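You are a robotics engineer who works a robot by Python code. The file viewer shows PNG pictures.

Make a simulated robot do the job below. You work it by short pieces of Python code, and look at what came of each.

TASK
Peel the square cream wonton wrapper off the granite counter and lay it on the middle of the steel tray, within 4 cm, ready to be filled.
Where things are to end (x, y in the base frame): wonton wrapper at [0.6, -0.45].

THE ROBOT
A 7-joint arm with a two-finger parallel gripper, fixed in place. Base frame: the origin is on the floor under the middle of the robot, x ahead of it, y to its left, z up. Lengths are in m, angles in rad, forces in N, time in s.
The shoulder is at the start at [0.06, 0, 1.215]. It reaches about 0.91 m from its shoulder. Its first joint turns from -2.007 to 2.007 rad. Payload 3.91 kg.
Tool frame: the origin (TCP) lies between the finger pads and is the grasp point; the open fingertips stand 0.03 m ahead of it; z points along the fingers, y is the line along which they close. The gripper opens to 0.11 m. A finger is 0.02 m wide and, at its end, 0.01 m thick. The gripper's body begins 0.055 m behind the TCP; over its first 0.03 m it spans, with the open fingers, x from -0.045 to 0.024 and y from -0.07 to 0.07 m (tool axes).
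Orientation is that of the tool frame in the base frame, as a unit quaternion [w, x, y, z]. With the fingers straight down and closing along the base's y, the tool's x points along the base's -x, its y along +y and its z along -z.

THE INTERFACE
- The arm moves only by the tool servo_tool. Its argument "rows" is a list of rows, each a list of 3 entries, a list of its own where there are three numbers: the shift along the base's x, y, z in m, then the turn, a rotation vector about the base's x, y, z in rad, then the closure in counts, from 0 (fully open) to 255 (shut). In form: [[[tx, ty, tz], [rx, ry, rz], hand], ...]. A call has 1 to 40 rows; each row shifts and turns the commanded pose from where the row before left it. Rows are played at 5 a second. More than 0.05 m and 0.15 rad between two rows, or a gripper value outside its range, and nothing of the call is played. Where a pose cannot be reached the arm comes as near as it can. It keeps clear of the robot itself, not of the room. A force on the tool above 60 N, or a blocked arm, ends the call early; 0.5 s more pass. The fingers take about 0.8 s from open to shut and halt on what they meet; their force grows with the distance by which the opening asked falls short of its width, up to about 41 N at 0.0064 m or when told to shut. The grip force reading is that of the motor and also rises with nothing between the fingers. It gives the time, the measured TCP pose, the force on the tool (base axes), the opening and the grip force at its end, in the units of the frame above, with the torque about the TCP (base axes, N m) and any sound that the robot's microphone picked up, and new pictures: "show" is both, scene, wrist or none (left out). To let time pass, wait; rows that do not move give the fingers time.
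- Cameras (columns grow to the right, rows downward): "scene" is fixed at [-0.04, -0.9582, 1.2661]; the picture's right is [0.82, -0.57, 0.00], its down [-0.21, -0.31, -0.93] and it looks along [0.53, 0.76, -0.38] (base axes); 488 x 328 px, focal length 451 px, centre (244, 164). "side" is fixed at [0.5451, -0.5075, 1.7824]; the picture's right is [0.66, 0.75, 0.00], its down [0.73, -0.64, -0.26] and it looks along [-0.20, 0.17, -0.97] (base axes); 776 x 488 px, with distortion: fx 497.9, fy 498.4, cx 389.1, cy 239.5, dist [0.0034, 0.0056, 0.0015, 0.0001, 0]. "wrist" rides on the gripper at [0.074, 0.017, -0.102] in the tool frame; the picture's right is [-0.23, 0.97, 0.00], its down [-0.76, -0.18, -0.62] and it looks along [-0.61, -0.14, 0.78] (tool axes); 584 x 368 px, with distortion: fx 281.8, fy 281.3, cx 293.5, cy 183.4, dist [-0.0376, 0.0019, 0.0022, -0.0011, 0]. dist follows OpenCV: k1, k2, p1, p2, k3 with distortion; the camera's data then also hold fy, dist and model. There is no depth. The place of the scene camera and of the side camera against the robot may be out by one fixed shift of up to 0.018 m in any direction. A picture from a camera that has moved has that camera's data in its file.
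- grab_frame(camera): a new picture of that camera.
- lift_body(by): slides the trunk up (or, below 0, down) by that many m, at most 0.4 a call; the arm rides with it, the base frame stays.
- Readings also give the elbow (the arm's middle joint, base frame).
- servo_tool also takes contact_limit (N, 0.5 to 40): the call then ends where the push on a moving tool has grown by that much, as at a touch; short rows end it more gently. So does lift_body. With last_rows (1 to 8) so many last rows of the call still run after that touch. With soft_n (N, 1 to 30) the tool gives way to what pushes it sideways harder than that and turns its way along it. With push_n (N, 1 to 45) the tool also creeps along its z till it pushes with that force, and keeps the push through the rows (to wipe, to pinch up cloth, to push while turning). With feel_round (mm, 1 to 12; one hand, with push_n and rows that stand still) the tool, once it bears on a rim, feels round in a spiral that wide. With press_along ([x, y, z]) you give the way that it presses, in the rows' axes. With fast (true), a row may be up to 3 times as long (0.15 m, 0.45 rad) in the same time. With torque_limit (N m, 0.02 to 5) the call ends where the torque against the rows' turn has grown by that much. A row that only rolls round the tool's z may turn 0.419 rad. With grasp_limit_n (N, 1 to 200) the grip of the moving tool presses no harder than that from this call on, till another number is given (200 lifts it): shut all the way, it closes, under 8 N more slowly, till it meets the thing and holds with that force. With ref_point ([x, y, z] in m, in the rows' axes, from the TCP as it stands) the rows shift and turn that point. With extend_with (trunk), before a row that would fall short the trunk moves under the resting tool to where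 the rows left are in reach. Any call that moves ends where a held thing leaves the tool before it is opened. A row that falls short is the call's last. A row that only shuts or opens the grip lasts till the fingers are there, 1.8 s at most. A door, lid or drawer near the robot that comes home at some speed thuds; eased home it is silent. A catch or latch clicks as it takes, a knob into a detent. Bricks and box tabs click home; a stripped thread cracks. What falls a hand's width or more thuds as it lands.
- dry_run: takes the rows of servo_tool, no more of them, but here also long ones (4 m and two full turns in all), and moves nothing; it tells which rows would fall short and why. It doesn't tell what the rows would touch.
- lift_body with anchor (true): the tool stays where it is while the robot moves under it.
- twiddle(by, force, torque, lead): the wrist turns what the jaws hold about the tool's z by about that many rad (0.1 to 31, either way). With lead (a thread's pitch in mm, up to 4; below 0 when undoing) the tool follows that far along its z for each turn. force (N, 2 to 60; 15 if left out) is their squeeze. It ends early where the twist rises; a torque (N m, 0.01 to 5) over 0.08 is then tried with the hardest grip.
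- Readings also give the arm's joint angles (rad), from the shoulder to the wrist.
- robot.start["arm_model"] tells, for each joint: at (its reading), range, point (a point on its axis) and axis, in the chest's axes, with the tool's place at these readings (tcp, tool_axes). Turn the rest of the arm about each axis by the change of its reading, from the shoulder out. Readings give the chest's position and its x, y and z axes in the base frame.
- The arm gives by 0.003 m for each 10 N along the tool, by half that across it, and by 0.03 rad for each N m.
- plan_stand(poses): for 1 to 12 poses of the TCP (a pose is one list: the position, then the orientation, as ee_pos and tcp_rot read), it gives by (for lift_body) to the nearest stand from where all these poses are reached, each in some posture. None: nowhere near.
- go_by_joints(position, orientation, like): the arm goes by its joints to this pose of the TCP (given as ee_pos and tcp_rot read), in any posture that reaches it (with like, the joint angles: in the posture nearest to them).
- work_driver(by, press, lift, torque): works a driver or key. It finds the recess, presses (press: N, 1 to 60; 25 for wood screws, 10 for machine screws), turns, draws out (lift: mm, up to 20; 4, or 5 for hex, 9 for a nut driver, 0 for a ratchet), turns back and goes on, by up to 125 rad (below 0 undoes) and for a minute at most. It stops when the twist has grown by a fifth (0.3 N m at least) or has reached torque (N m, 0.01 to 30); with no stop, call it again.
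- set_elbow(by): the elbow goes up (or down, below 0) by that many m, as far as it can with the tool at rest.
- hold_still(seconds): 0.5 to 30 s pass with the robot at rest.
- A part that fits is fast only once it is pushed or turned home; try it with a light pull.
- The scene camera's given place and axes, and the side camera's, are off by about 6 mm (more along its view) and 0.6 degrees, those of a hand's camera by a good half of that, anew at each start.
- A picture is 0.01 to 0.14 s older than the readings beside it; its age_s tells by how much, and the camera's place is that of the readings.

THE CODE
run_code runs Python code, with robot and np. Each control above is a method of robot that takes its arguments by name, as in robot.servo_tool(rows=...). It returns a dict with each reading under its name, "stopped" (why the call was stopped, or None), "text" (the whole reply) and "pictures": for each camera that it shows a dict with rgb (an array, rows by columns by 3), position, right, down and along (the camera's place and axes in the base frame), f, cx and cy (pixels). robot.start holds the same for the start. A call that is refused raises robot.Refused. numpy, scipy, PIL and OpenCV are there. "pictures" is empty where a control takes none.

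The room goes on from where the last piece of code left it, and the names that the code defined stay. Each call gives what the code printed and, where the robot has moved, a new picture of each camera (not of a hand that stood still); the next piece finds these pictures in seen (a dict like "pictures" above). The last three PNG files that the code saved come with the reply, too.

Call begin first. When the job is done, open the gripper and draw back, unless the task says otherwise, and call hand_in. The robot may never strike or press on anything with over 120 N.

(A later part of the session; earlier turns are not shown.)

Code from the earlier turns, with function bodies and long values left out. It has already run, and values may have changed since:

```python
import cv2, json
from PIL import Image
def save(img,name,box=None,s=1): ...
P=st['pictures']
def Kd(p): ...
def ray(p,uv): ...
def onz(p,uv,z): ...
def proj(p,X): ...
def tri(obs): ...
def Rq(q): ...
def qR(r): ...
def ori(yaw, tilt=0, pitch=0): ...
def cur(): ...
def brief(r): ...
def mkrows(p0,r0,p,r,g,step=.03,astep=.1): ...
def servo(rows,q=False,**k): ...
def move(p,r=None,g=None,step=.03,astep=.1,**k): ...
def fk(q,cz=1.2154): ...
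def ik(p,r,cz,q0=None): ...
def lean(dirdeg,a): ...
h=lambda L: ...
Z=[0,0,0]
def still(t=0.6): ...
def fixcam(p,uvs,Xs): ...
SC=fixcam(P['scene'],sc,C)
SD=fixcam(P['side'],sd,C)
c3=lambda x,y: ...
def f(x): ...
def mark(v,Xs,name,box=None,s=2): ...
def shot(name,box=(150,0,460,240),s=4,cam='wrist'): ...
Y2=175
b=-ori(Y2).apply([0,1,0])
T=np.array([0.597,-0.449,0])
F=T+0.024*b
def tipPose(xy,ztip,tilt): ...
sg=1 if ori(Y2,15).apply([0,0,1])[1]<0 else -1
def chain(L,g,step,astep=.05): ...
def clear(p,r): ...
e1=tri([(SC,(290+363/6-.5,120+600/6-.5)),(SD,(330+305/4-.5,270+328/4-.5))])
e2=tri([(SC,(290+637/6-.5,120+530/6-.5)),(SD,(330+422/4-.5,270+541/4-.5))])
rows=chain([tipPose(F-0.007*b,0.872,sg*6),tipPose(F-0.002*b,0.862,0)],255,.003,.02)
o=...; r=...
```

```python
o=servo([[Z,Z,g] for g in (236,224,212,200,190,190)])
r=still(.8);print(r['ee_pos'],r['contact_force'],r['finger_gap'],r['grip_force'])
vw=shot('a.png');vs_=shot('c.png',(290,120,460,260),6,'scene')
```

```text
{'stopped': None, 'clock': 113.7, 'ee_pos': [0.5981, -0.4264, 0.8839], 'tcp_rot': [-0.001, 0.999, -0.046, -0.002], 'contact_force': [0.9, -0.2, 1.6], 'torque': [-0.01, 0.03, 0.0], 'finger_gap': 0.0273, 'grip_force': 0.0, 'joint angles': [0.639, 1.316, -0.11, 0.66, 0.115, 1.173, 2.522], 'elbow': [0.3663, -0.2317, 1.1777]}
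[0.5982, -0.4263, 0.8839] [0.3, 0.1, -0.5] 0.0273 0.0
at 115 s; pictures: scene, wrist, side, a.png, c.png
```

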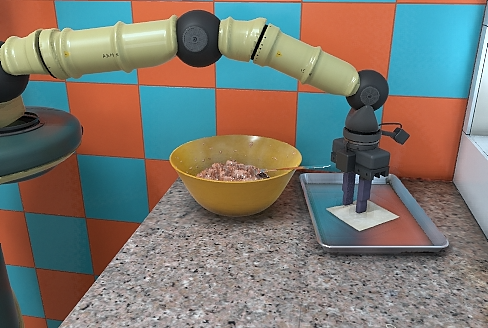

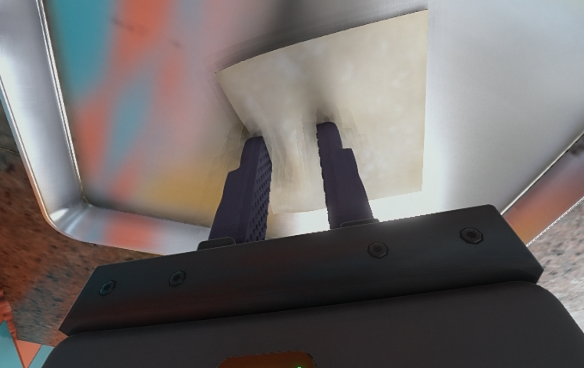

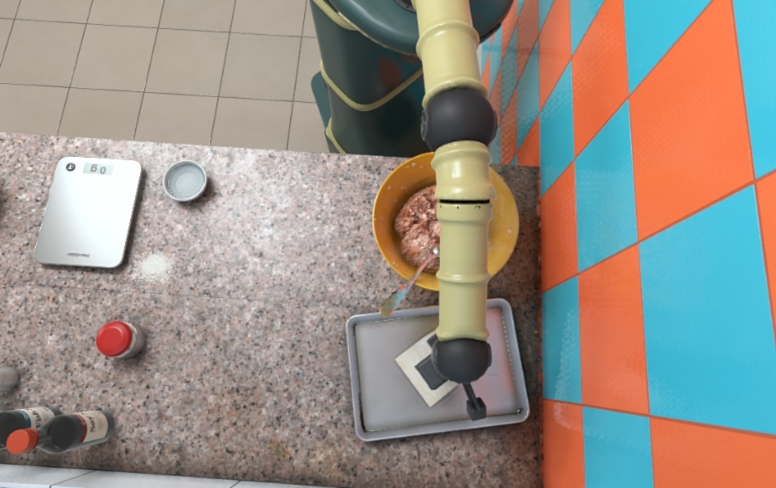

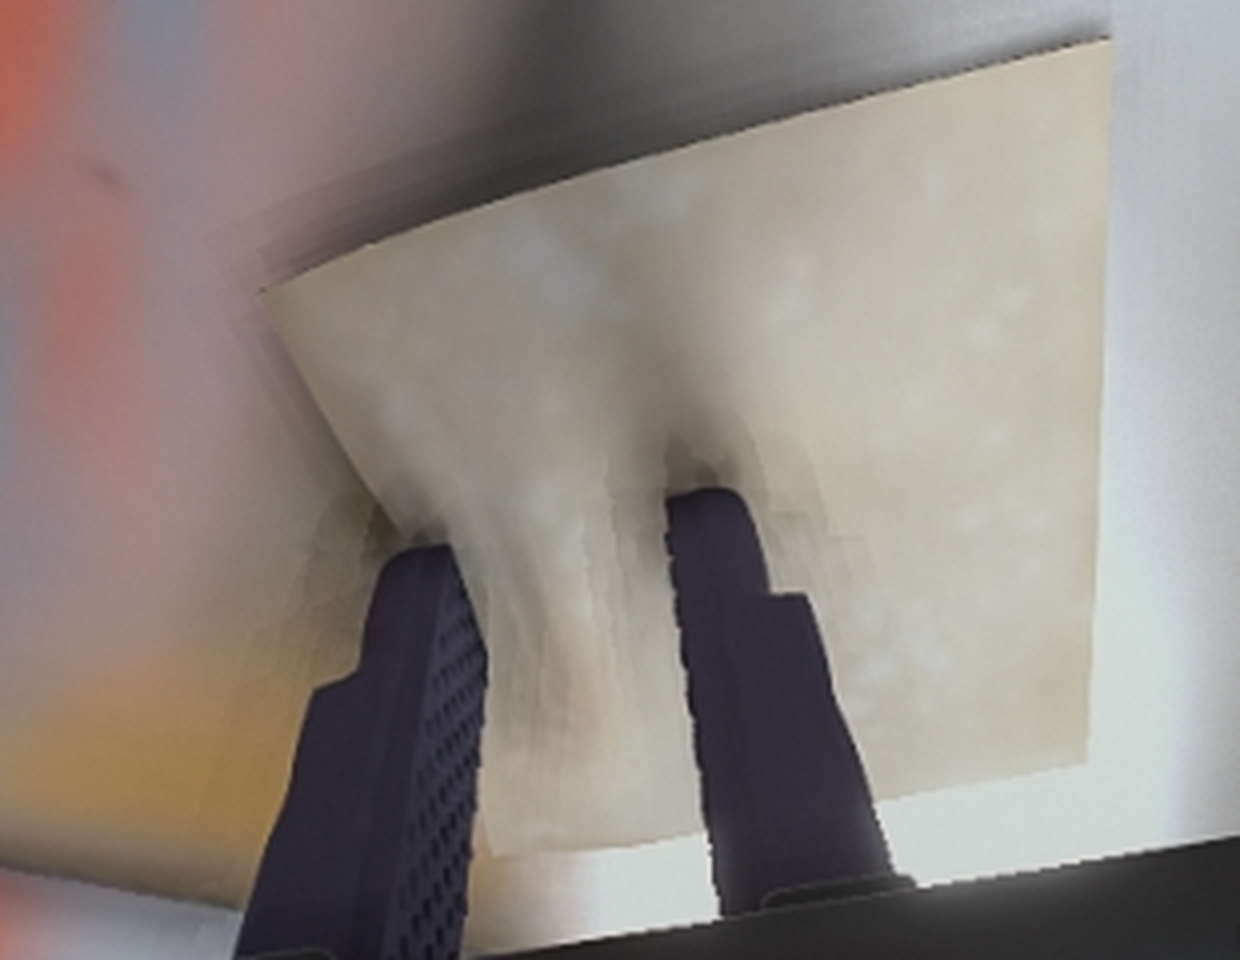

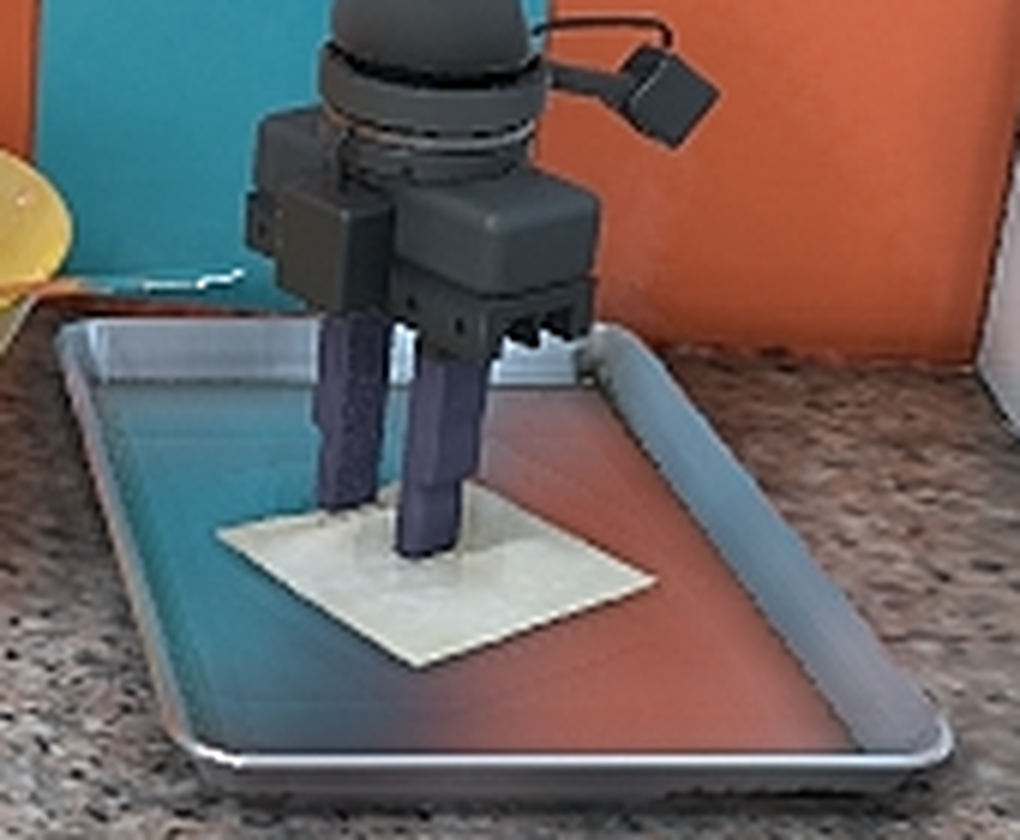

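```python
o=servo([[Z,Z,181]]*2)
o=servo([[[0,0,0.002],Z,181]]*5+[[[0,0,0.005],Z,181]]*6)
r=still(1)
vw=shot('a.png');vs_=shot('c.png',(290,120,460,260),6,'scene')
```

```text
{'stopped': None, 'clock': 115.3, 'ee_pos': [0.5971, -0.4251, 0.883], 'tcp_rot': [0.0, 0.999, -0.046, -0.002], 'contact_force': [0.0, -0.5, 0.5], 'torque': [-0.04, -0.03, 0.0], 'finger_gap': 0.0319, 'grip_force': 0.1, 'joint angles': [0.639, 1.311, -0.11, 0.67, 0.115, 1.166, 2.522], 'elbow': [0.3682, -0.2323, 1.178]}
{'stopped': None, 'clock': 117.9, 'ee_pos': [0.5985, -0.4243, 0.9234], 'tcp_rot': [-0.001, 0.999, -0.046, -0.002], 'contact_force': [0.6, -0.3, -0.7], 'torque': [0.03, -0.01, -0.01], 'finger_gap': 0.0319, 'grip_force': 0.0, 'joint angles': [0.634, 1.253, -0.117, 0.667, 0.119, 1.227, 2.524], 'elbow': [0.3645, -0.2311, 1.1998]}
at 119 s; pictures: scene, wrist, side, a.png, c.png
```

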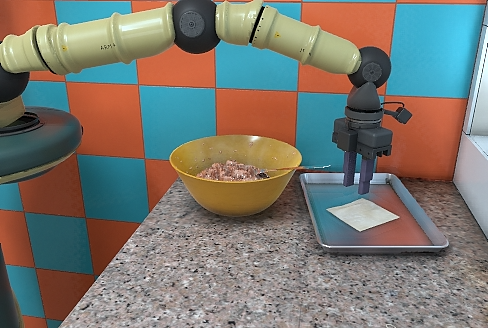

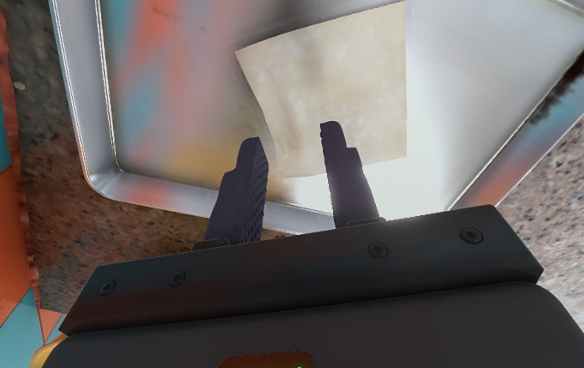

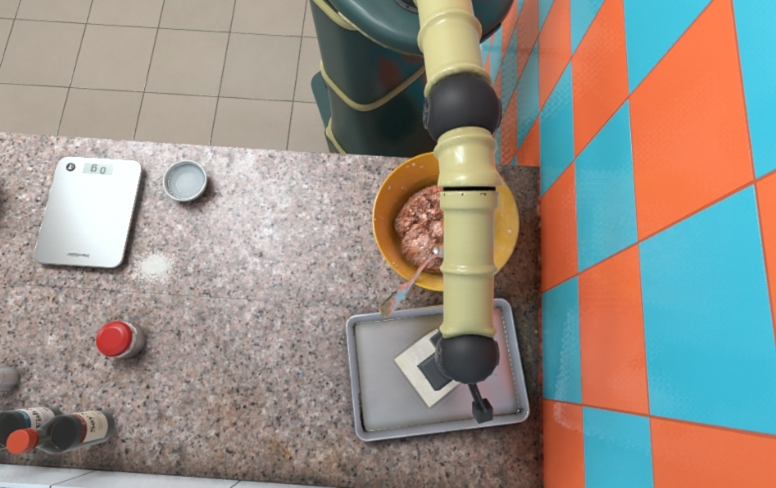

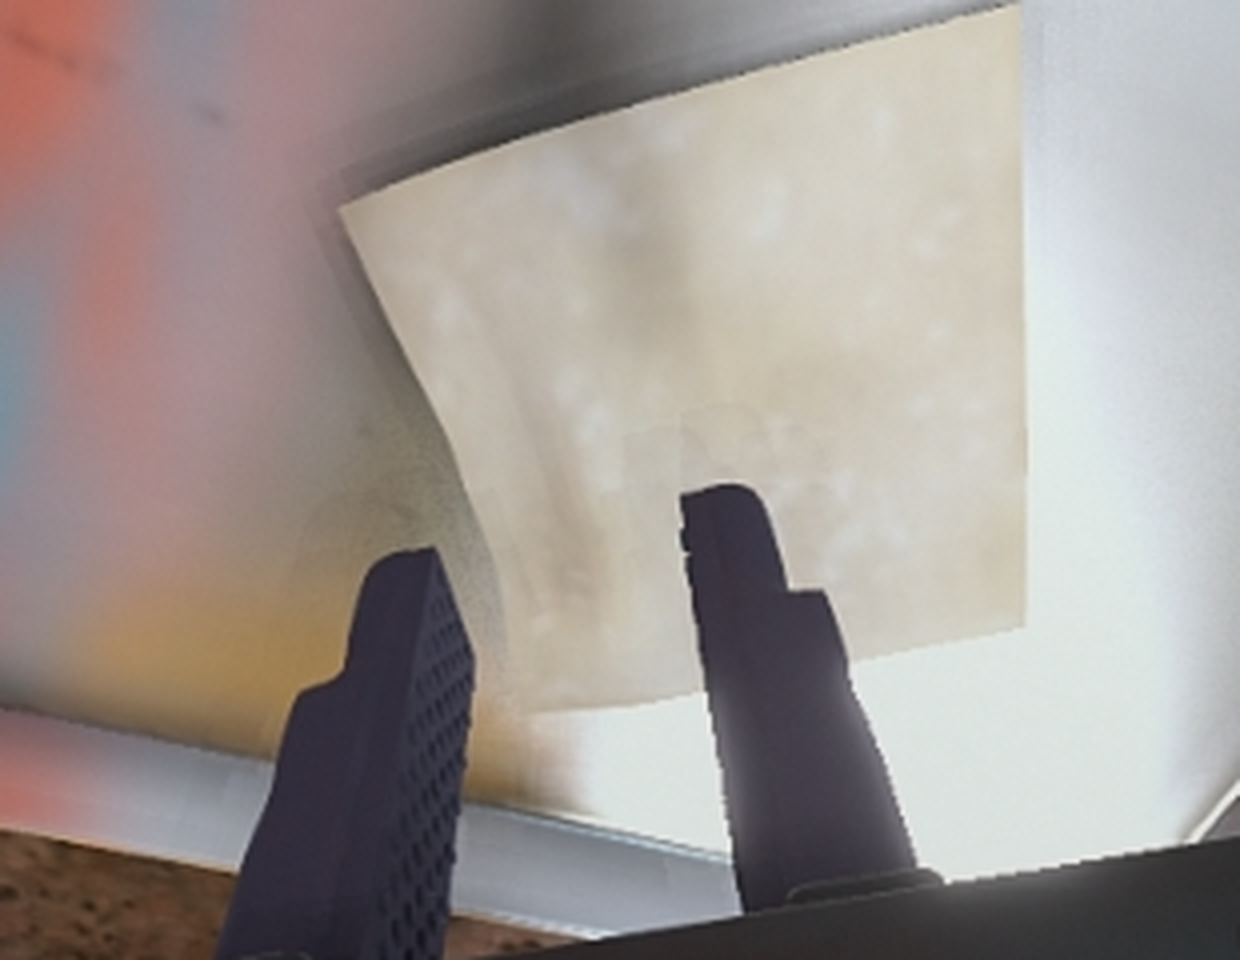

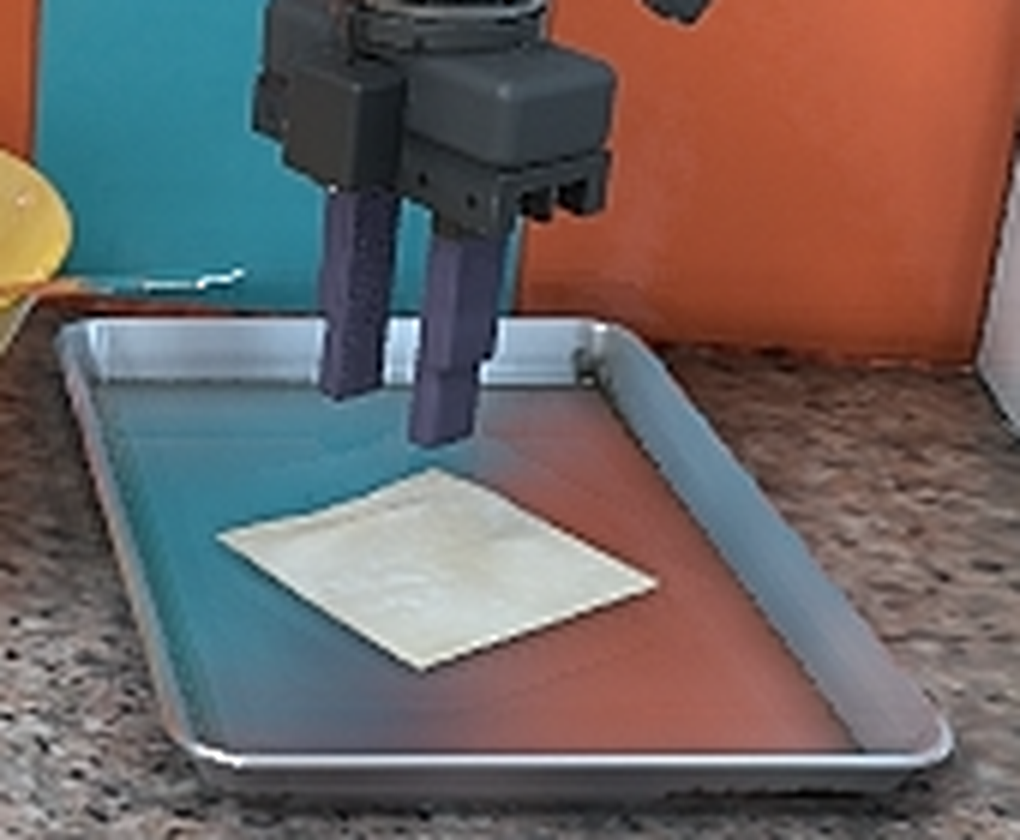

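```python
vwA=vw
rows=chain([(np.array([0.585,-0.42,1.0]),ori(Y2,sg*8))],181,.012,.04);o=servo(rows);still(.6)
vwB=shot('a.png',(150,0,460,240),4)
rows=chain([(np.array([0.56,-0.42,1.09]),ori(Y2,sg*12)),(np.array([0.40,-0.46,1.10]),ori(Y2,0))],181,.02,.05);o=servo(rows);still(.6)
vs_=shot('b.png',(310,180,420,250),9,'scene');vd=shot('c.png',(375,305,495,425),8,'side')
```

```text
{'stopped': None, 'clock': 120.7, 'ee_pos': [0.5854, -0.4219, 1.0009], 'tcp_rot': [0.071, 0.997, -0.042, -0.001], 'contact_force': [-0.2, 0.4, 0.2], 'torque': [0.02, -0.04, 0.01], 'finger_gap': 0.0319, 'grip_force': 0.0, 'joint angles': [0.564, 1.04, -0.197, 0.904, 0.059, 1.126, 2.546], 'elbow': [0.3536, -0.1927, 1.2816]}
{'stopped': None, 'clock': 124.5, 'ee_pos': [0.3984, -0.4605, 1.0997], 'tcp_rot': [0.003, 0.999, -0.043, -0.001], 'contact_force': [-0.2, -0.6, -0.2], 'torque': [-0.02, -0.01, 0.02], 'finger_gap': 0.0319, 'grip_force': 0.0, 'joint angles': [0.831, 0.674, -0.182, 1.316, 0.119, 1.159, 2.206], 'elbow': [0.2395, -0.204, 1.3961]}
at 125 s; pictures: scene, wrist, side, a.png, b.png, c.png
```

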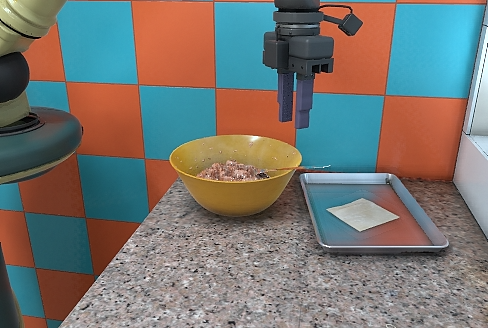

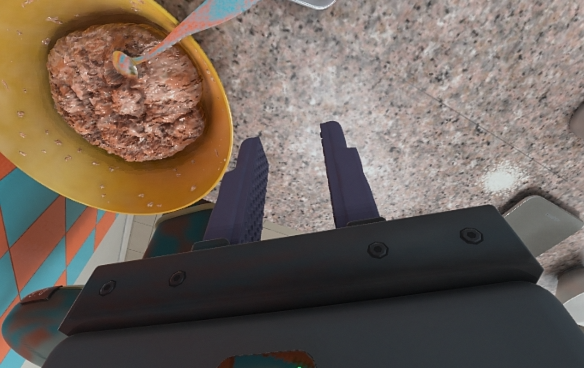

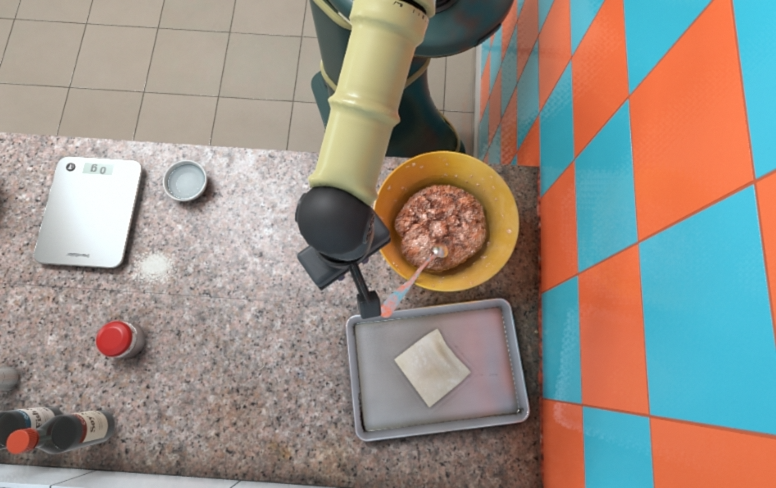

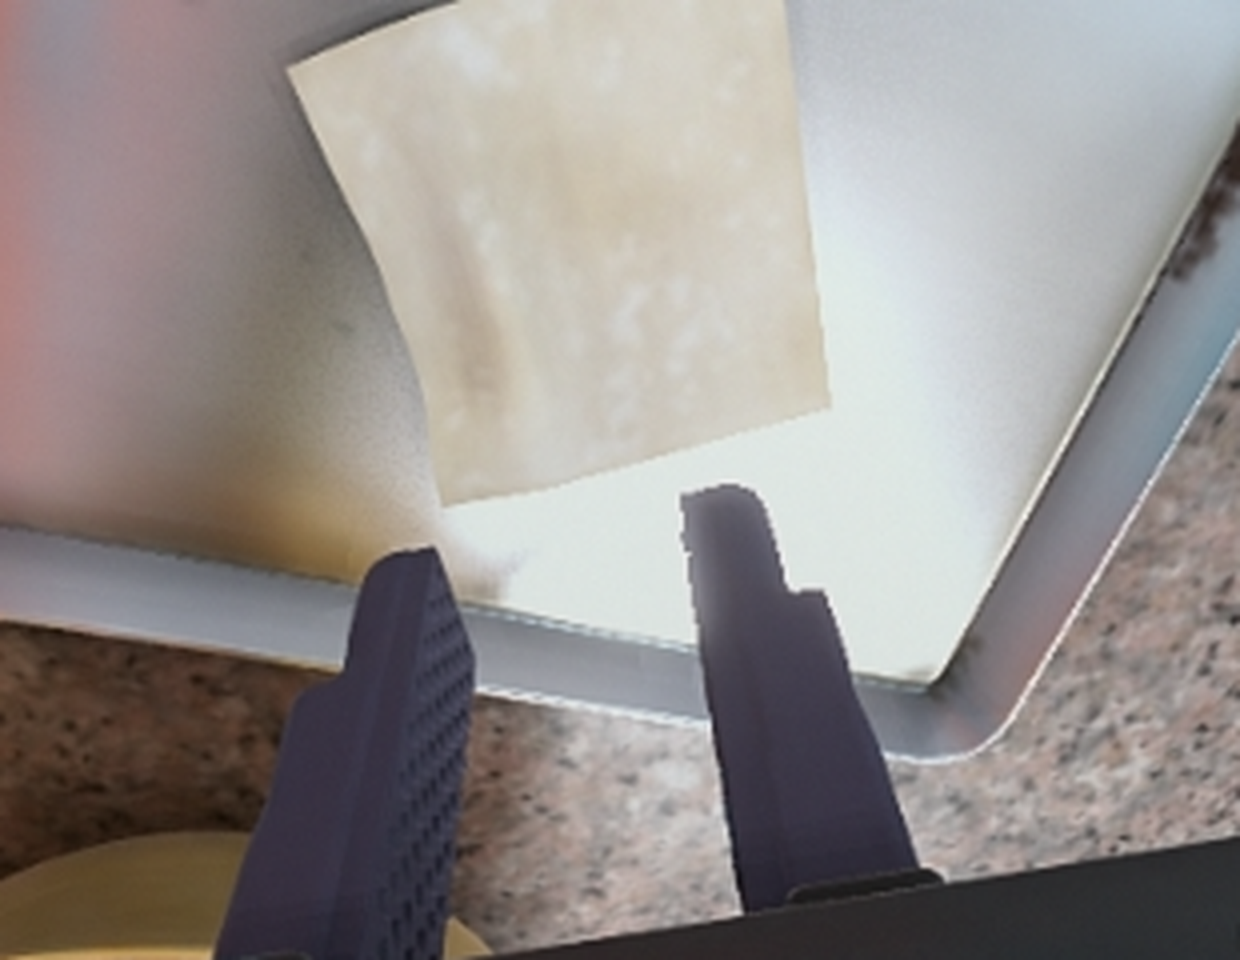

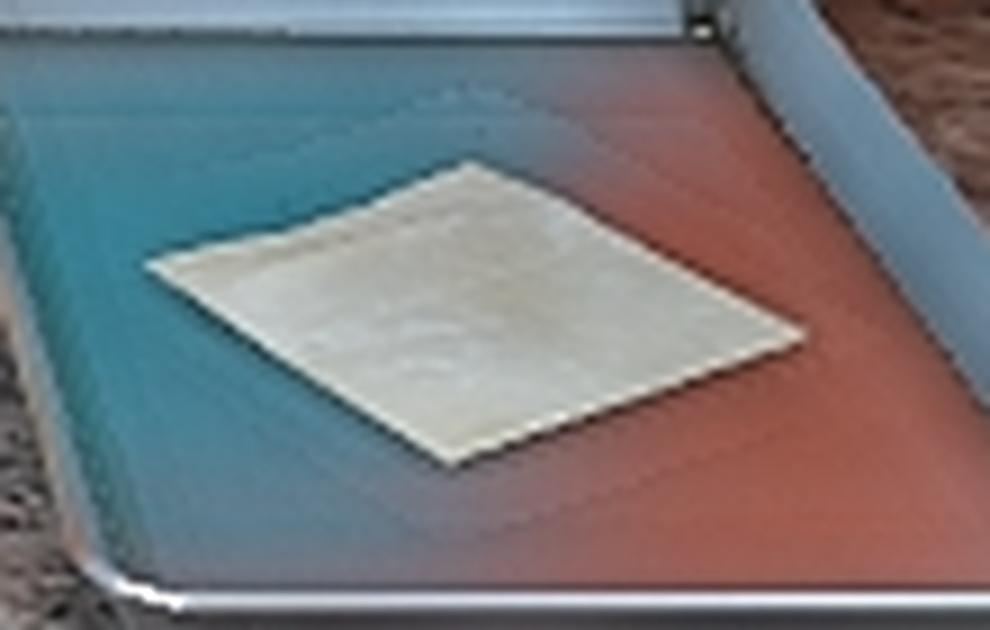

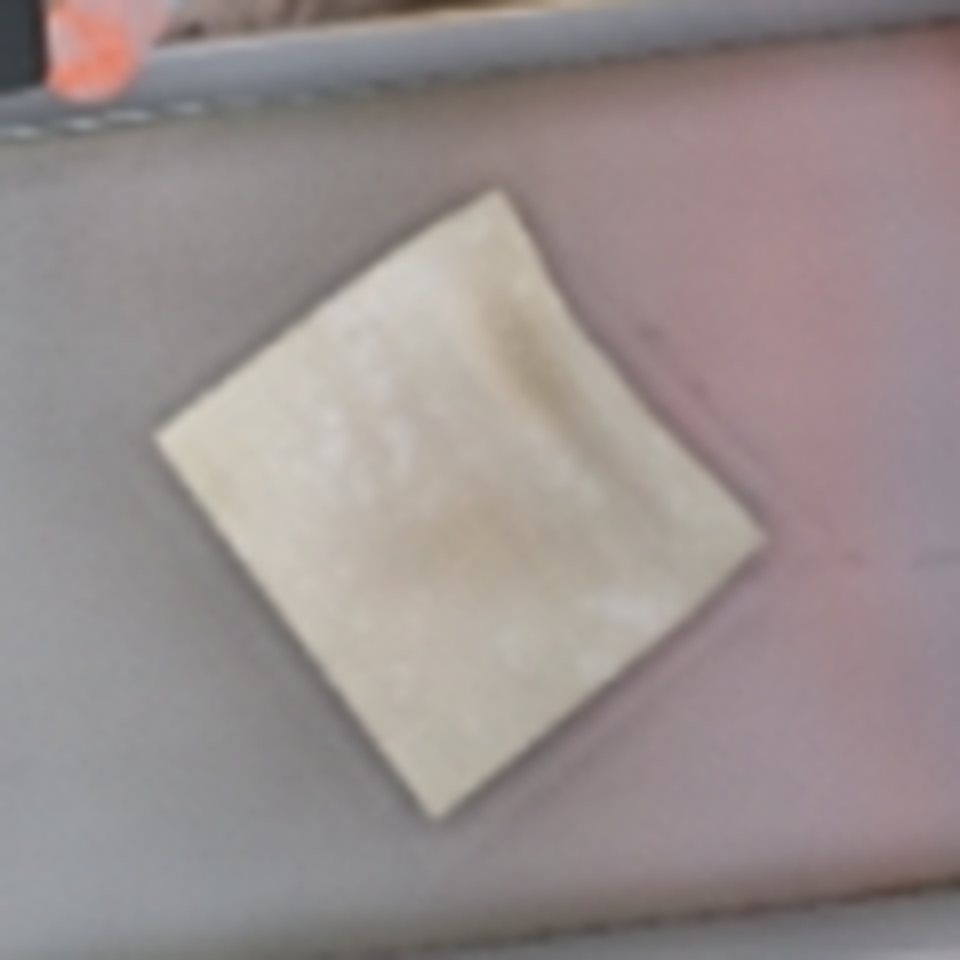

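```python
a=[(310+x/9-.5,180+y/9-.5) for x,y in[(143,265),(470,158),(810,336),(450,467)]]
d=[(375+x/8-.5,305+y/8-.5) for x,y in[(500,186),(769,540),(436,825),(152,436)]]
D=[]
for u,v in zip(a,d):
    X,e=tri([(SC,u),(SD,v)]);print(X,e);D.append(X)
D=np.array(D);print('centre',D.mean(0),'off',np.linalg.norm(D.mean(0)[:2]-[.6,-.45]),'sides',[round(np.linalg.norm(D[i]-D[i-1]),4) for i in range(4)])
m=onz(SD,(375+615/8-.5,305+370/8-.5),D[:,2].mean());print('mid edge inward by',((D[0]+D[1])/2-m)@b)
wa=[(150+x/4-.5,y/4-.5) for x,y in[(338,208),(1020,3),(1027,627)]]
for u,i in zip(wa,(1,2,3)):print(tri([(vwA,u),(SC,a[i])]))
```

```text
[ 0.5471 -0.3986  0.8495] [0.00031411889354069554, 0.0003141188935405703]
[ 0.6443 -0.4058  0.8506] [0.0003964834165326557, 0.0003964834165327934]
[ 0.6399 -0.5031  0.8499] [0.0004268287682796293, 0.0004268287682796805]
[ 0.5363 -0.4959  0.85  ] [0.00029874172747734696, 0.00029874172747757063]
centre [ 0.5919 -0.4508  0.85  ] off 0.008146872648515857 sides [np.float64(0.0979), np.float64(0.0975), np.float64(0.0974), np.float64(0.1039)]
mid edge inward by 0.00456687129099104
(array([ 0.642 , -0.4046,  0.8519]), [0.002151372315891571, 0.0021513723158916053])
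(array([ 0.6373, -0.5018,  0.8502]), [0.0021967827459173873, 0.002196782745917257])
(array([ 0.5352, -0.4941,  0.8505]), [0.0024624874849644533, 0.002462487484964504])
at 125 s; pictures: none, as the robot has not moved
```

```python
H=m-0.0205*b;print(H)
rows=chain([(np.array([0.56,-0.42,1.09]),ori(Y2,sg*12)),(np.array([0.585,-0.42,1.0]),ori(Y2,sg*8)),(np.array([H[0],H[1],0.92]),ori(Y2,0))],190,.02,.05)
print(robot.dry_run(rows=rows)['text']);o=servo(rows);still(.6)
move([H[0],H[1],0.893],ori(Y2),step=.005,contact_limit=4);still(.6)
vw=shot('a.png');vs_=shot('b.png',(310,180,420,250),9,'scene')
```

```text
[ 0.5927 -0.4271  0.85  ]
every row is in reach
{'stopped': None, 'clock': 129.4, 'ee_pos': [0.5904, -0.4244, 0.9198], 'tcp_rot': [-0.004, 0.999, -0.045, 0.0], 'contact_force': [-0.3, -0.1, 0.1], 'torque': [0.0, 0.01, -0.01], 'finger_gap': 0.0279, 'grip_force': 0.0, 'joint angles': [0.63, 1.227, -0.143, 0.744, 0.154, 1.182, 2.492], 'elbow': [0.3629, -0.2288, 1.2101]}
{'stopped': None, 'clock': 131.7, 'ee_pos': [0.5961, -0.4283, 0.8929], 'tcp_rot': [0.0, 0.999, -0.043, -0.002], 'contact_force': [0.4, -0.3, -0.4], 'torque': [-0.02, 0.05, 0.02], 'finger_gap': 0.0279, 'grip_force': 0.1, 'joint angles': [0.628, 1.288, -0.15, 0.693, 0.154, 1.169, 2.499], 'elbow': [0.3683, -0.2287, 1.1875]}
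at 132 s; pictures: scene, wrist, side, a.png, b.png
```

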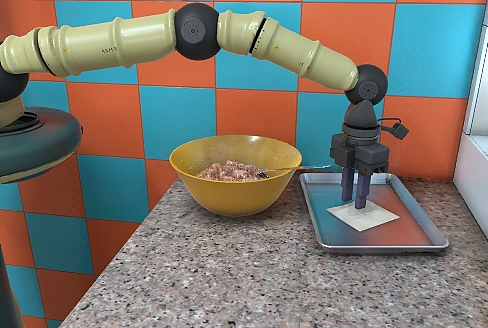

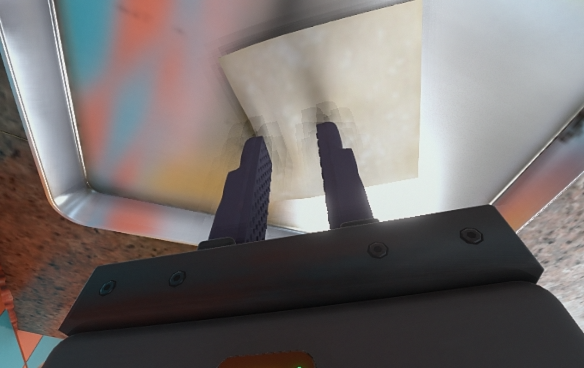

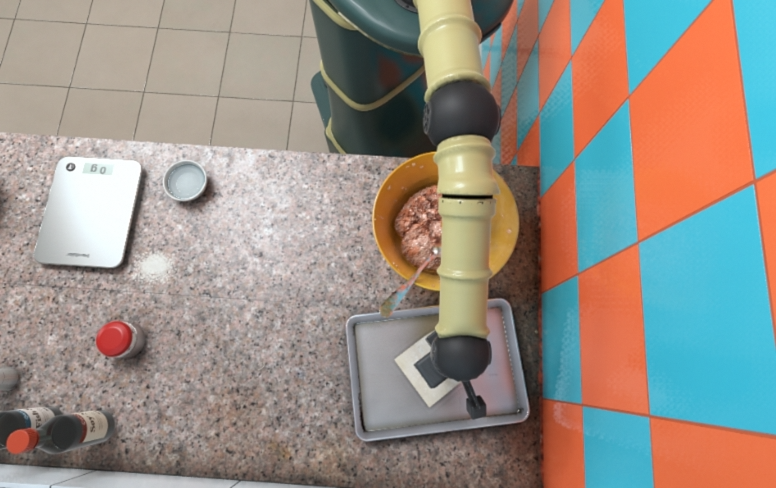

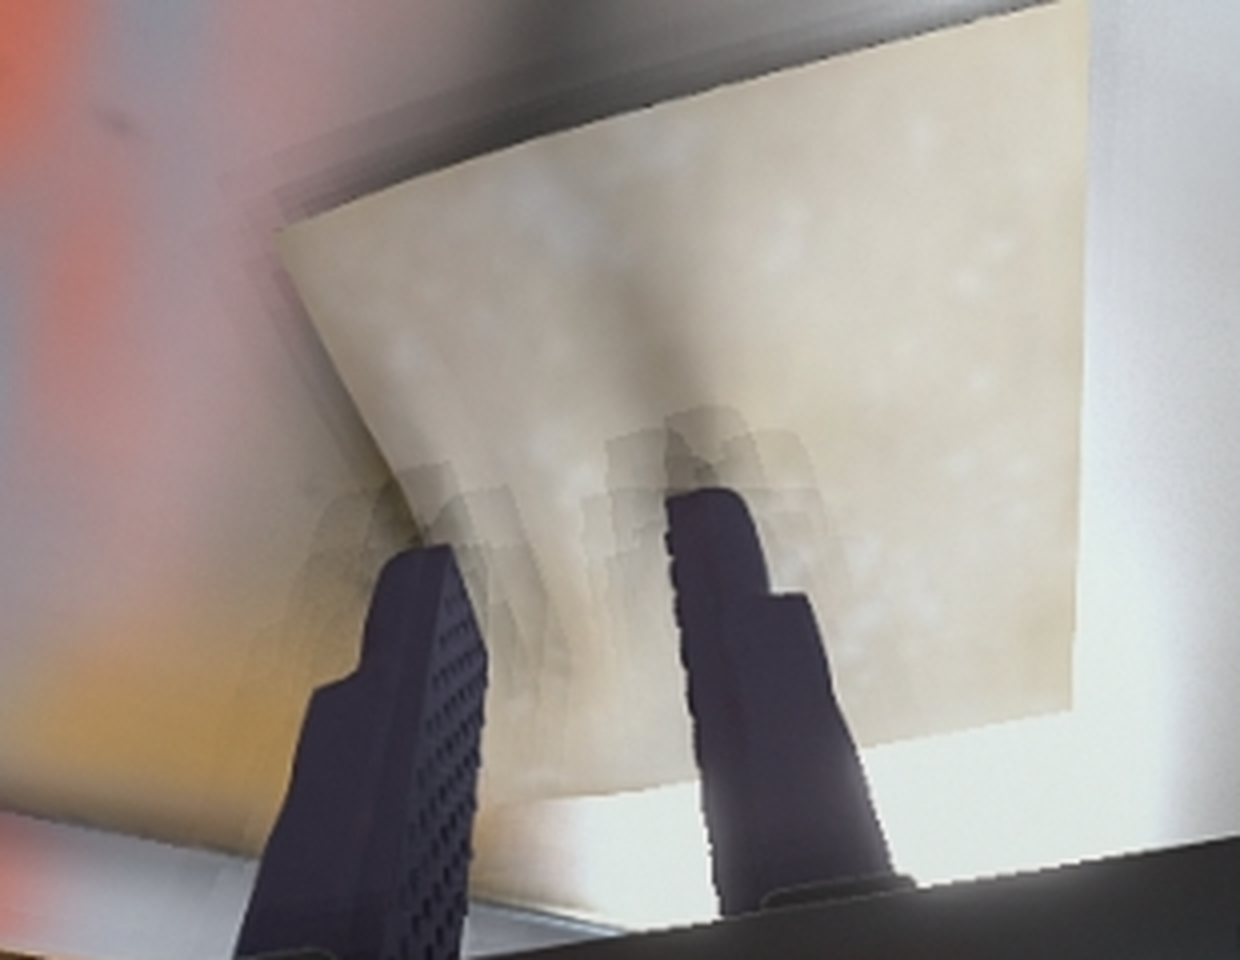

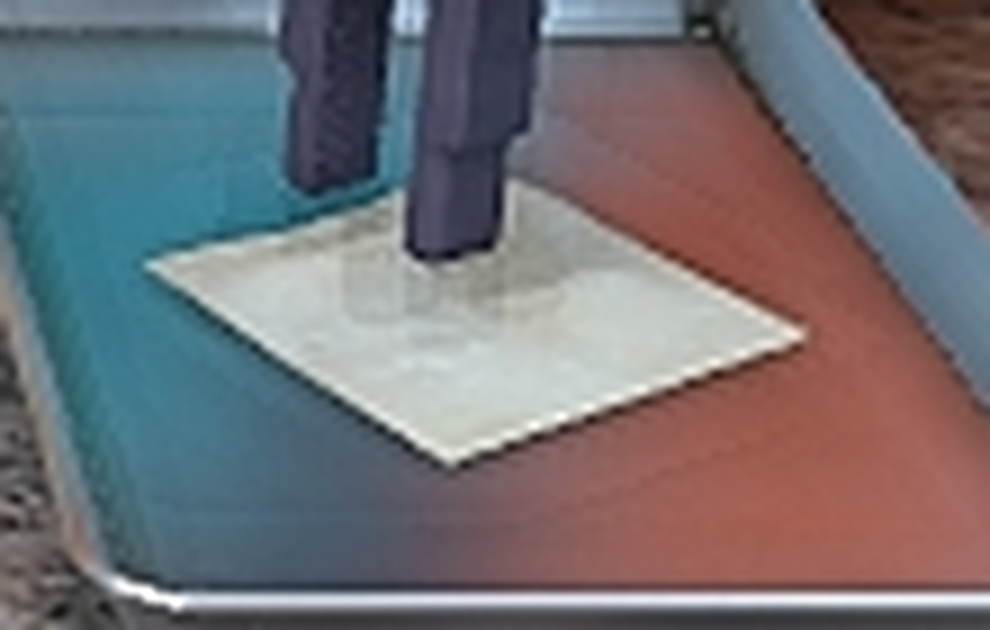

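```python
o=servo([[[0,0,-0.0005],Z,190]]*26,contact_limit=3)
r=still(1);print(r['ee_pos'],r['contact_force'],r['torque'])
o=servo([[Z,Z,190]]*5,push_n=3)
r=still(1);print(r['ee_pos'],r['contact_force'],r['torque'])
vw=shot('a.png')
o=servo([[Z,Z,178]]*2)
r=still(1.5);print(r['ee_pos'],r['contact_force'],r['torque'],r['finger_gap'])
vw=shot('b.png')
o=servo([[[0,0,0.002],Z,178]]*5+[[[0,0,0.005],Z,178]]*6);r=still(1)
vw=shot('c.png')
```

```text
{'stopped': "stopped in row 23: the force on the tool changed by as much as was asked; the commanded pose now lies on the row's line, as far along as the tool got", 'clock': 137.4, 'ee_pos': [0.5946, -0.4272, 0.8837], 'tcp_rot': [0.001, 0.999, -0.044, -0.001], 'contact_force': [-1.2, -0.4, 1.5], 'torque': [0.0, -0.02, 0.01], 'finger_gap': 0.0279, 'grip_force': 0.0, 'joint angles': [0.628, 1.307, -0.15, 0.684, 0.155, 1.161, 2.499], 'elbow': [0.3679, -0.2319, 1.1813]}
[0.5946, -0.4272, 0.8837] [0.0, 0.3, 0.5] [0.01, 0.01, -0.01]
{'stopped': None, 'clock': 139.6, 'ee_pos': [0.5946, -0.4273, 0.8837], 'tcp_rot': [0.001, 0.999, -0.044, -0.001], 'contact_force': [-0.5, 0.5, 3.4], 'torque': [0.02, 0.02, 0.01], 'finger_gap': 0.0279, 'grip_force': 0.0, 'joint angles': [0.628, 1.309, -0.15, 0.682, 0.155, 1.161, 2.499], 'elbow': [0.367, -0.2293, 1.1769]}
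[0.5946, -0.4273, 0.8837] [-0.5, -0.1, 2.7] [0.03, -0.03, 0.0]
{'stopped': None, 'clock': 146.0, 'ee_pos': [0.5947, -0.4275, 0.8837], 'tcp_rot': [0.001, 0.999, -0.045, -0.001], 'contact_force': [-0.2, -0.1, 3.1], 'torque': [0.03, -0.01, -0.02], 'finger_gap': 0.0334, 'grip_force': 0.0, 'joint angles': [0.628, 1.307, -0.15, 0.682, 0.155, 1.159, 2.499], 'elbow': [0.367, -0.2293, 1.1769]}
[0.5947, -0.4275, 0.8837] [-0.3, -0.7, 1.9] [0.04, -0.03, 0.01] 0.0334
{'stopped': None, 'clock': 150.1, 'ee_pos': [0.5944, -0.4271, 0.9219], 'tcp_rot': [0.001, 0.999, -0.045, -0.001], 'contact_force': [0.1, -0.2, -0.5], 'torque': [0.01, -0.02, 0.0], 'finger_gap': 0.0336, 'grip_force': 0.1, 'joint angles': [0.627, 1.246, -0.157, 0.695, 0.157, 1.21, 2.498], 'elbow': [0.3639, -0.226, 1.2019]}
at 151 s; pictures: scene, wrist, side, a.png, b.png, c.png
```

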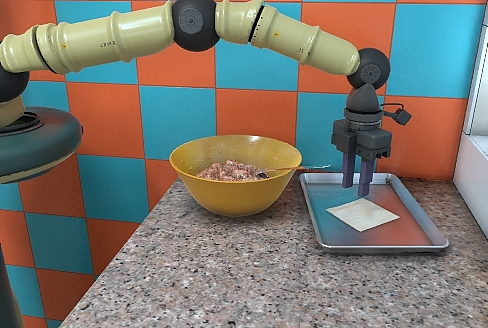

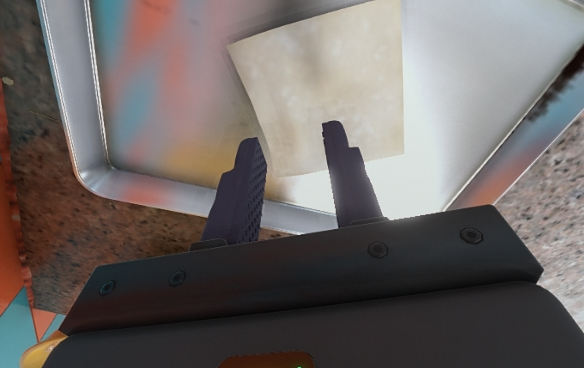

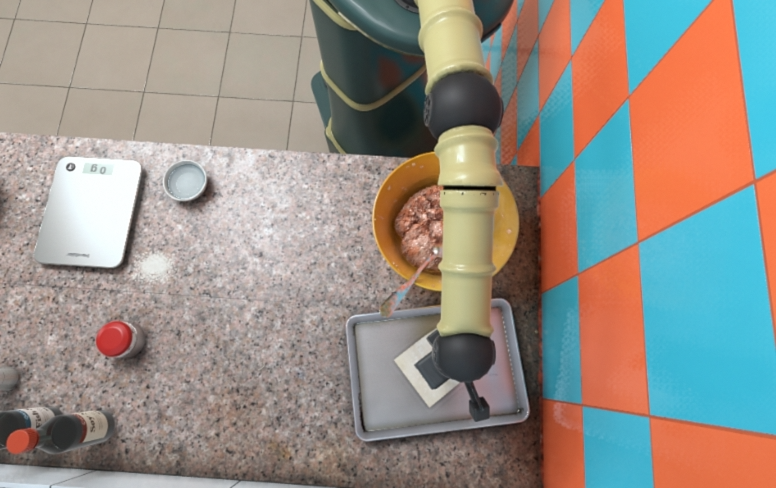

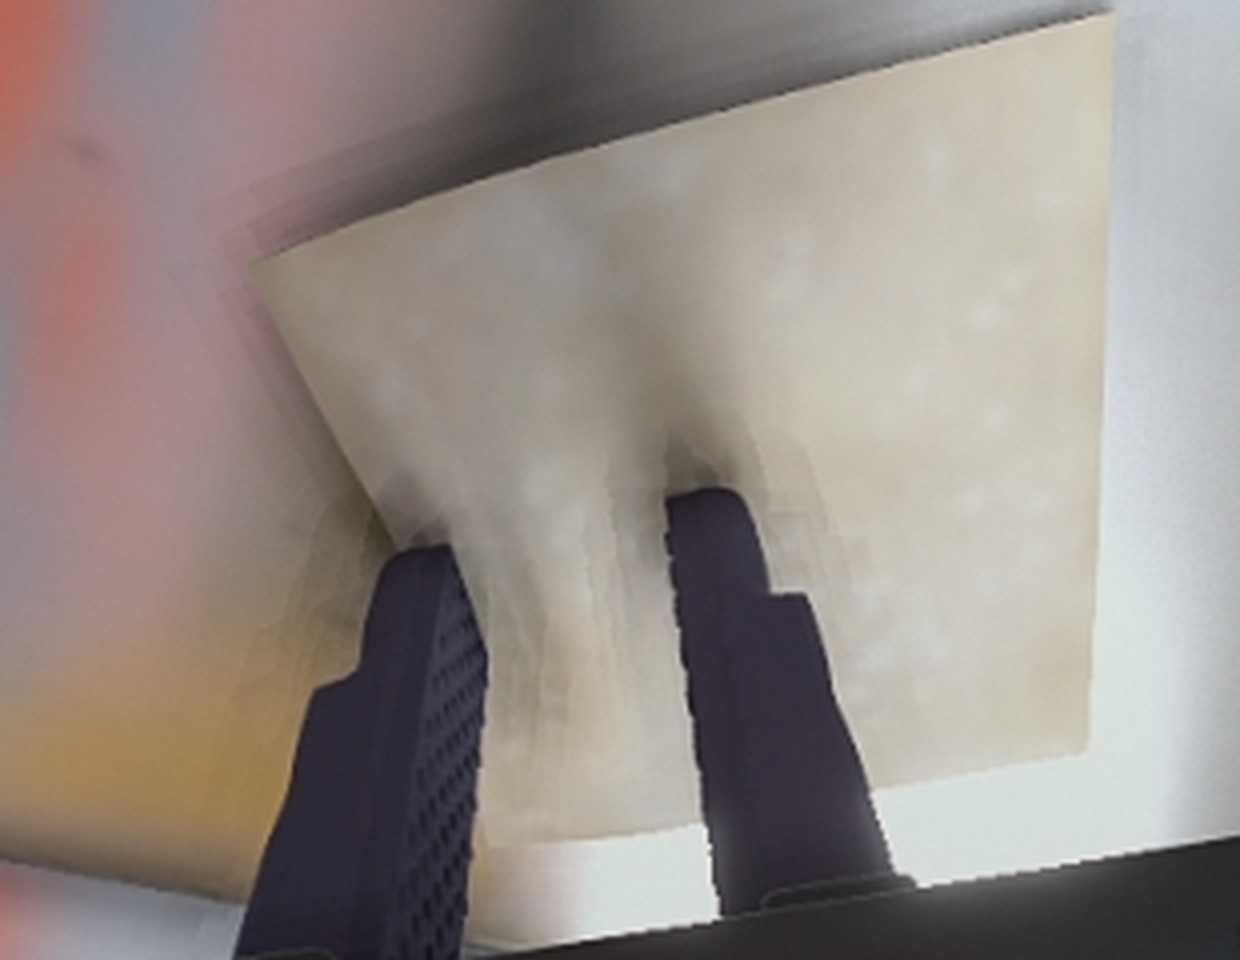

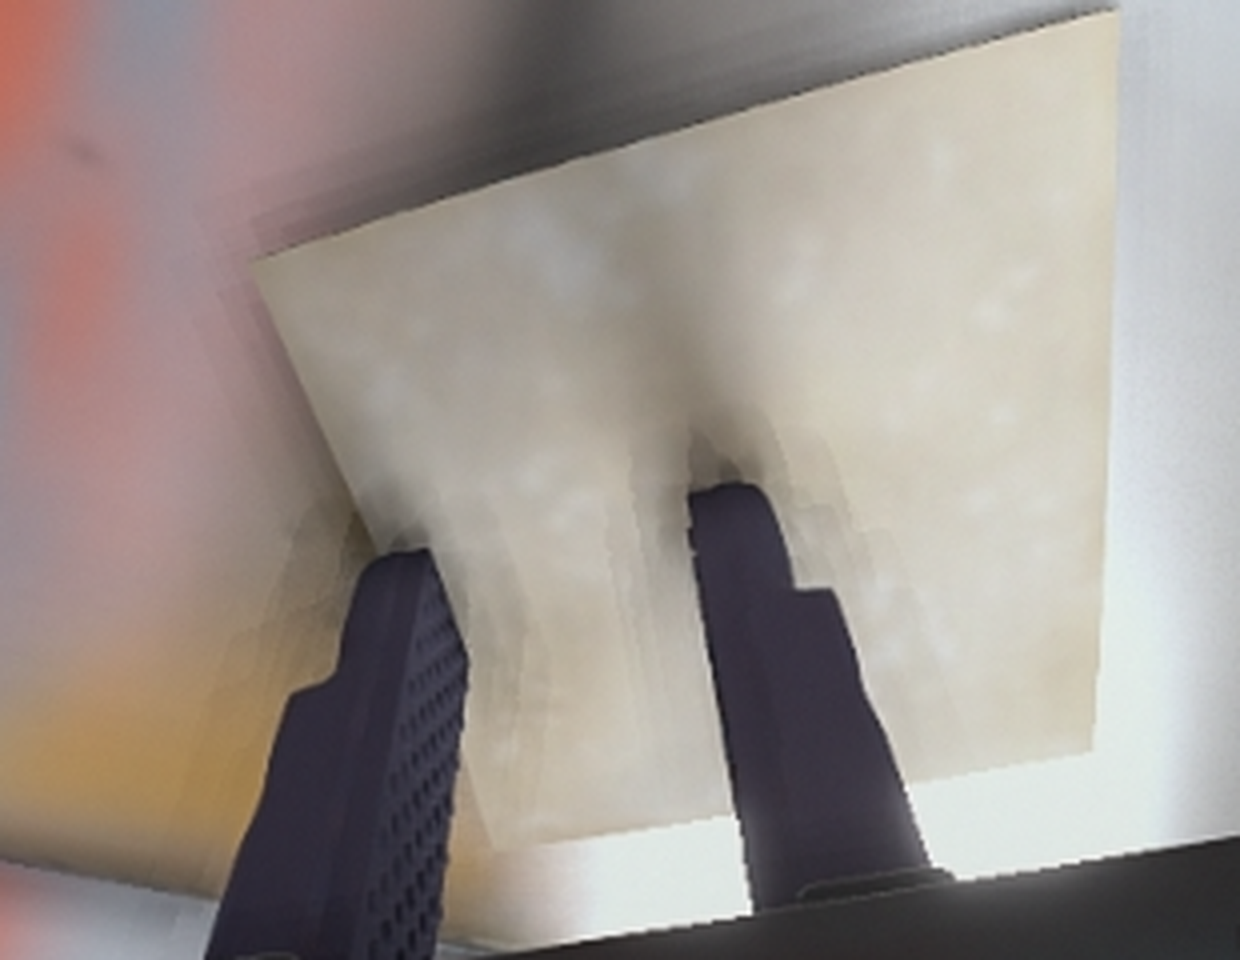

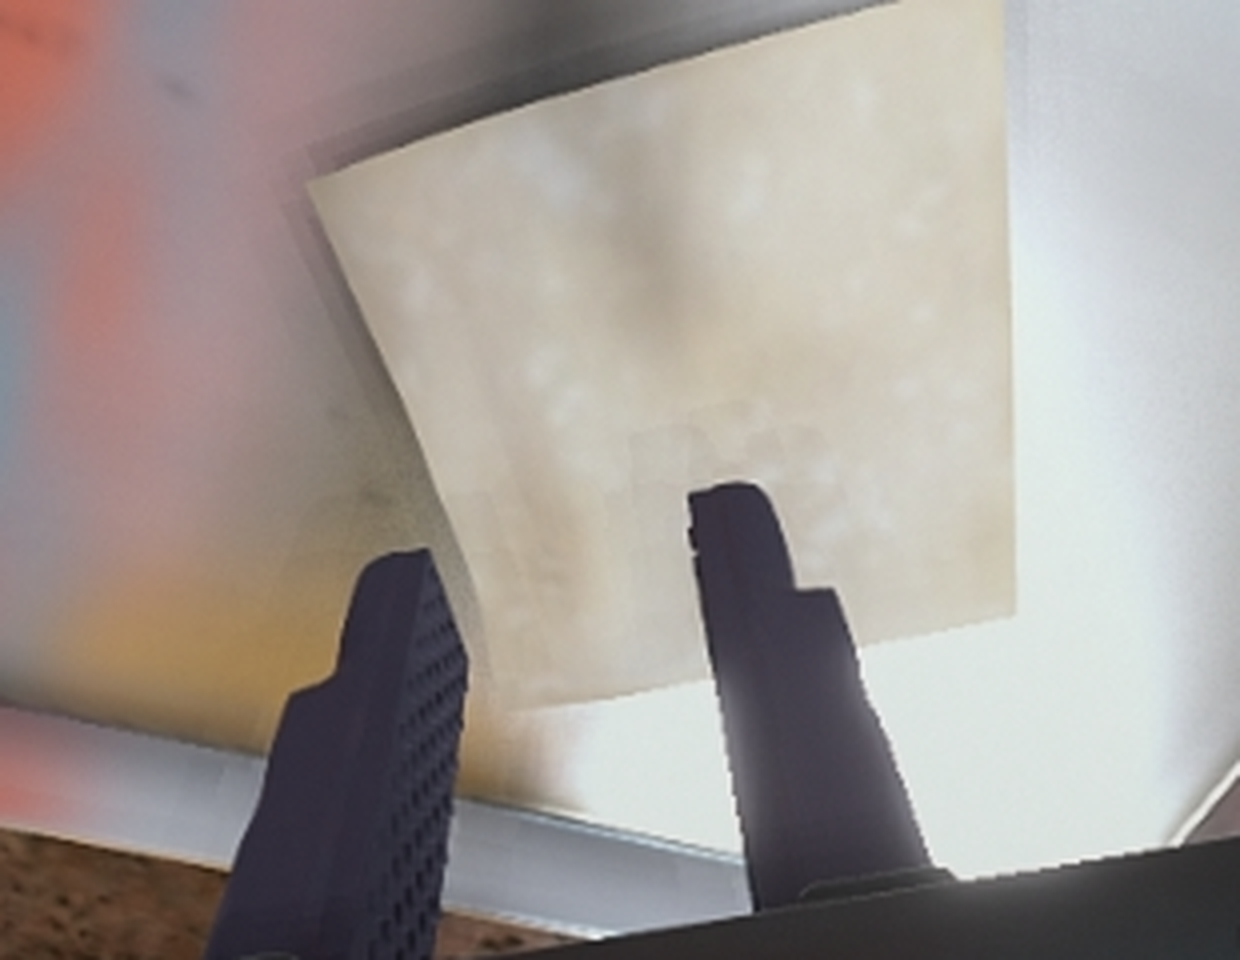

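```python
rows=chain([(np.array([0.585,-0.42,1.0]),ori(Y2,sg*8)),(np.array([0.56,-0.42,1.09]),ori(Y2,sg*12)),(np.array([0.40,-0.46,1.10]),ori(Y2,0)),(np.array([0.26,-0.47,1.10]),ori(Y2,0))],178,.02,.05)
o=servo(rows);o=servo([[Z,Z,0]]*2);still(3)
vs_=shot('b.png',(310,180,420,250),9,'scene');vd=shot('c.png',(375,305,495,425),8,'side')
Image.fromarray(np.vstack([P['side']['rgb'],vd['rgb']])).save('a.png')
g=cv2.cvtColor(np.ascontiguousarray(vd['rgb']),cv2.COLOR_RGB2LAB)[315:420,380:490,2].astype(np.float32)
g=cv2.resize(cv2.GaussianBlur(g,(0,0),.6),None,fx=6,fy=6,interpolation=cv2.INTER_CUBIC)
mk=(g>(g[315,330]+g[30,30])/2).astype(np.uint8)
c=max(cv2.findContours(mk,cv2.RETR_EXTERNAL,cv2.CHAIN_APPROX_NONE)[0],key=cv2.contourArea)[:,0]
X=np.array([onz(SD,(380+(x+.5)/6-.5,315+(y+.5)/6-.5),.853) for x,y in c[::3]])[:,:2].astype(np.float32)
M=cv2.moments(X*1000);print('centre',M['m10']/M['m00'],M['m01']/M['m00'],'area cm2',M['m00']/100,cv2.minAreaRect(X*1000))
```

```text
{'stopped': None, 'clock': 156.8, 'ee_pos': [0.2608, -0.4704, 1.0997], 'tcp_rot': [0.002, 0.999, -0.04, 0.001], 'contact_force': [-0.3, 0.4, -1.0], 'torque': [0.01, -0.01, 0.0], 'finger_gap': 0.0336, 'grip_force': 0.1, 'joint angles': [1.005, 0.525, -0.237, 1.6, 0.14, 1.03, 1.939], 'elbow': [0.1733, -0.1934, 1.4328]}
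{'stopped': None, 'clock': 157.7, 'ee_pos': [0.2609, -0.4707, 1.0997], 'tcp_rot': [0.002, 0.999, -0.04, 0.001], 'contact_force': [-0.3, 0.0, -0.3], 'torque': [0.01, 0.0, 0.0], 'finger_gap': 0.1104, 'grip_force': 0.0, 'joint angles': [1.005, 0.525, -0.239, 1.597, 0.14, 1.031, 1.939], 'elbow': [0.1731, -0.1983, 1.4321]}
centre 586.54947999155 -446.81487839439967 area cm2 102.14673144422471 ((577.6668090820312, -426.6139831542969), (147.07337951660156, 132.77674865722656), 87.19851684570312)
at 161 s; pictures: scene, wrist, side, b.png, c.png, a.png
```

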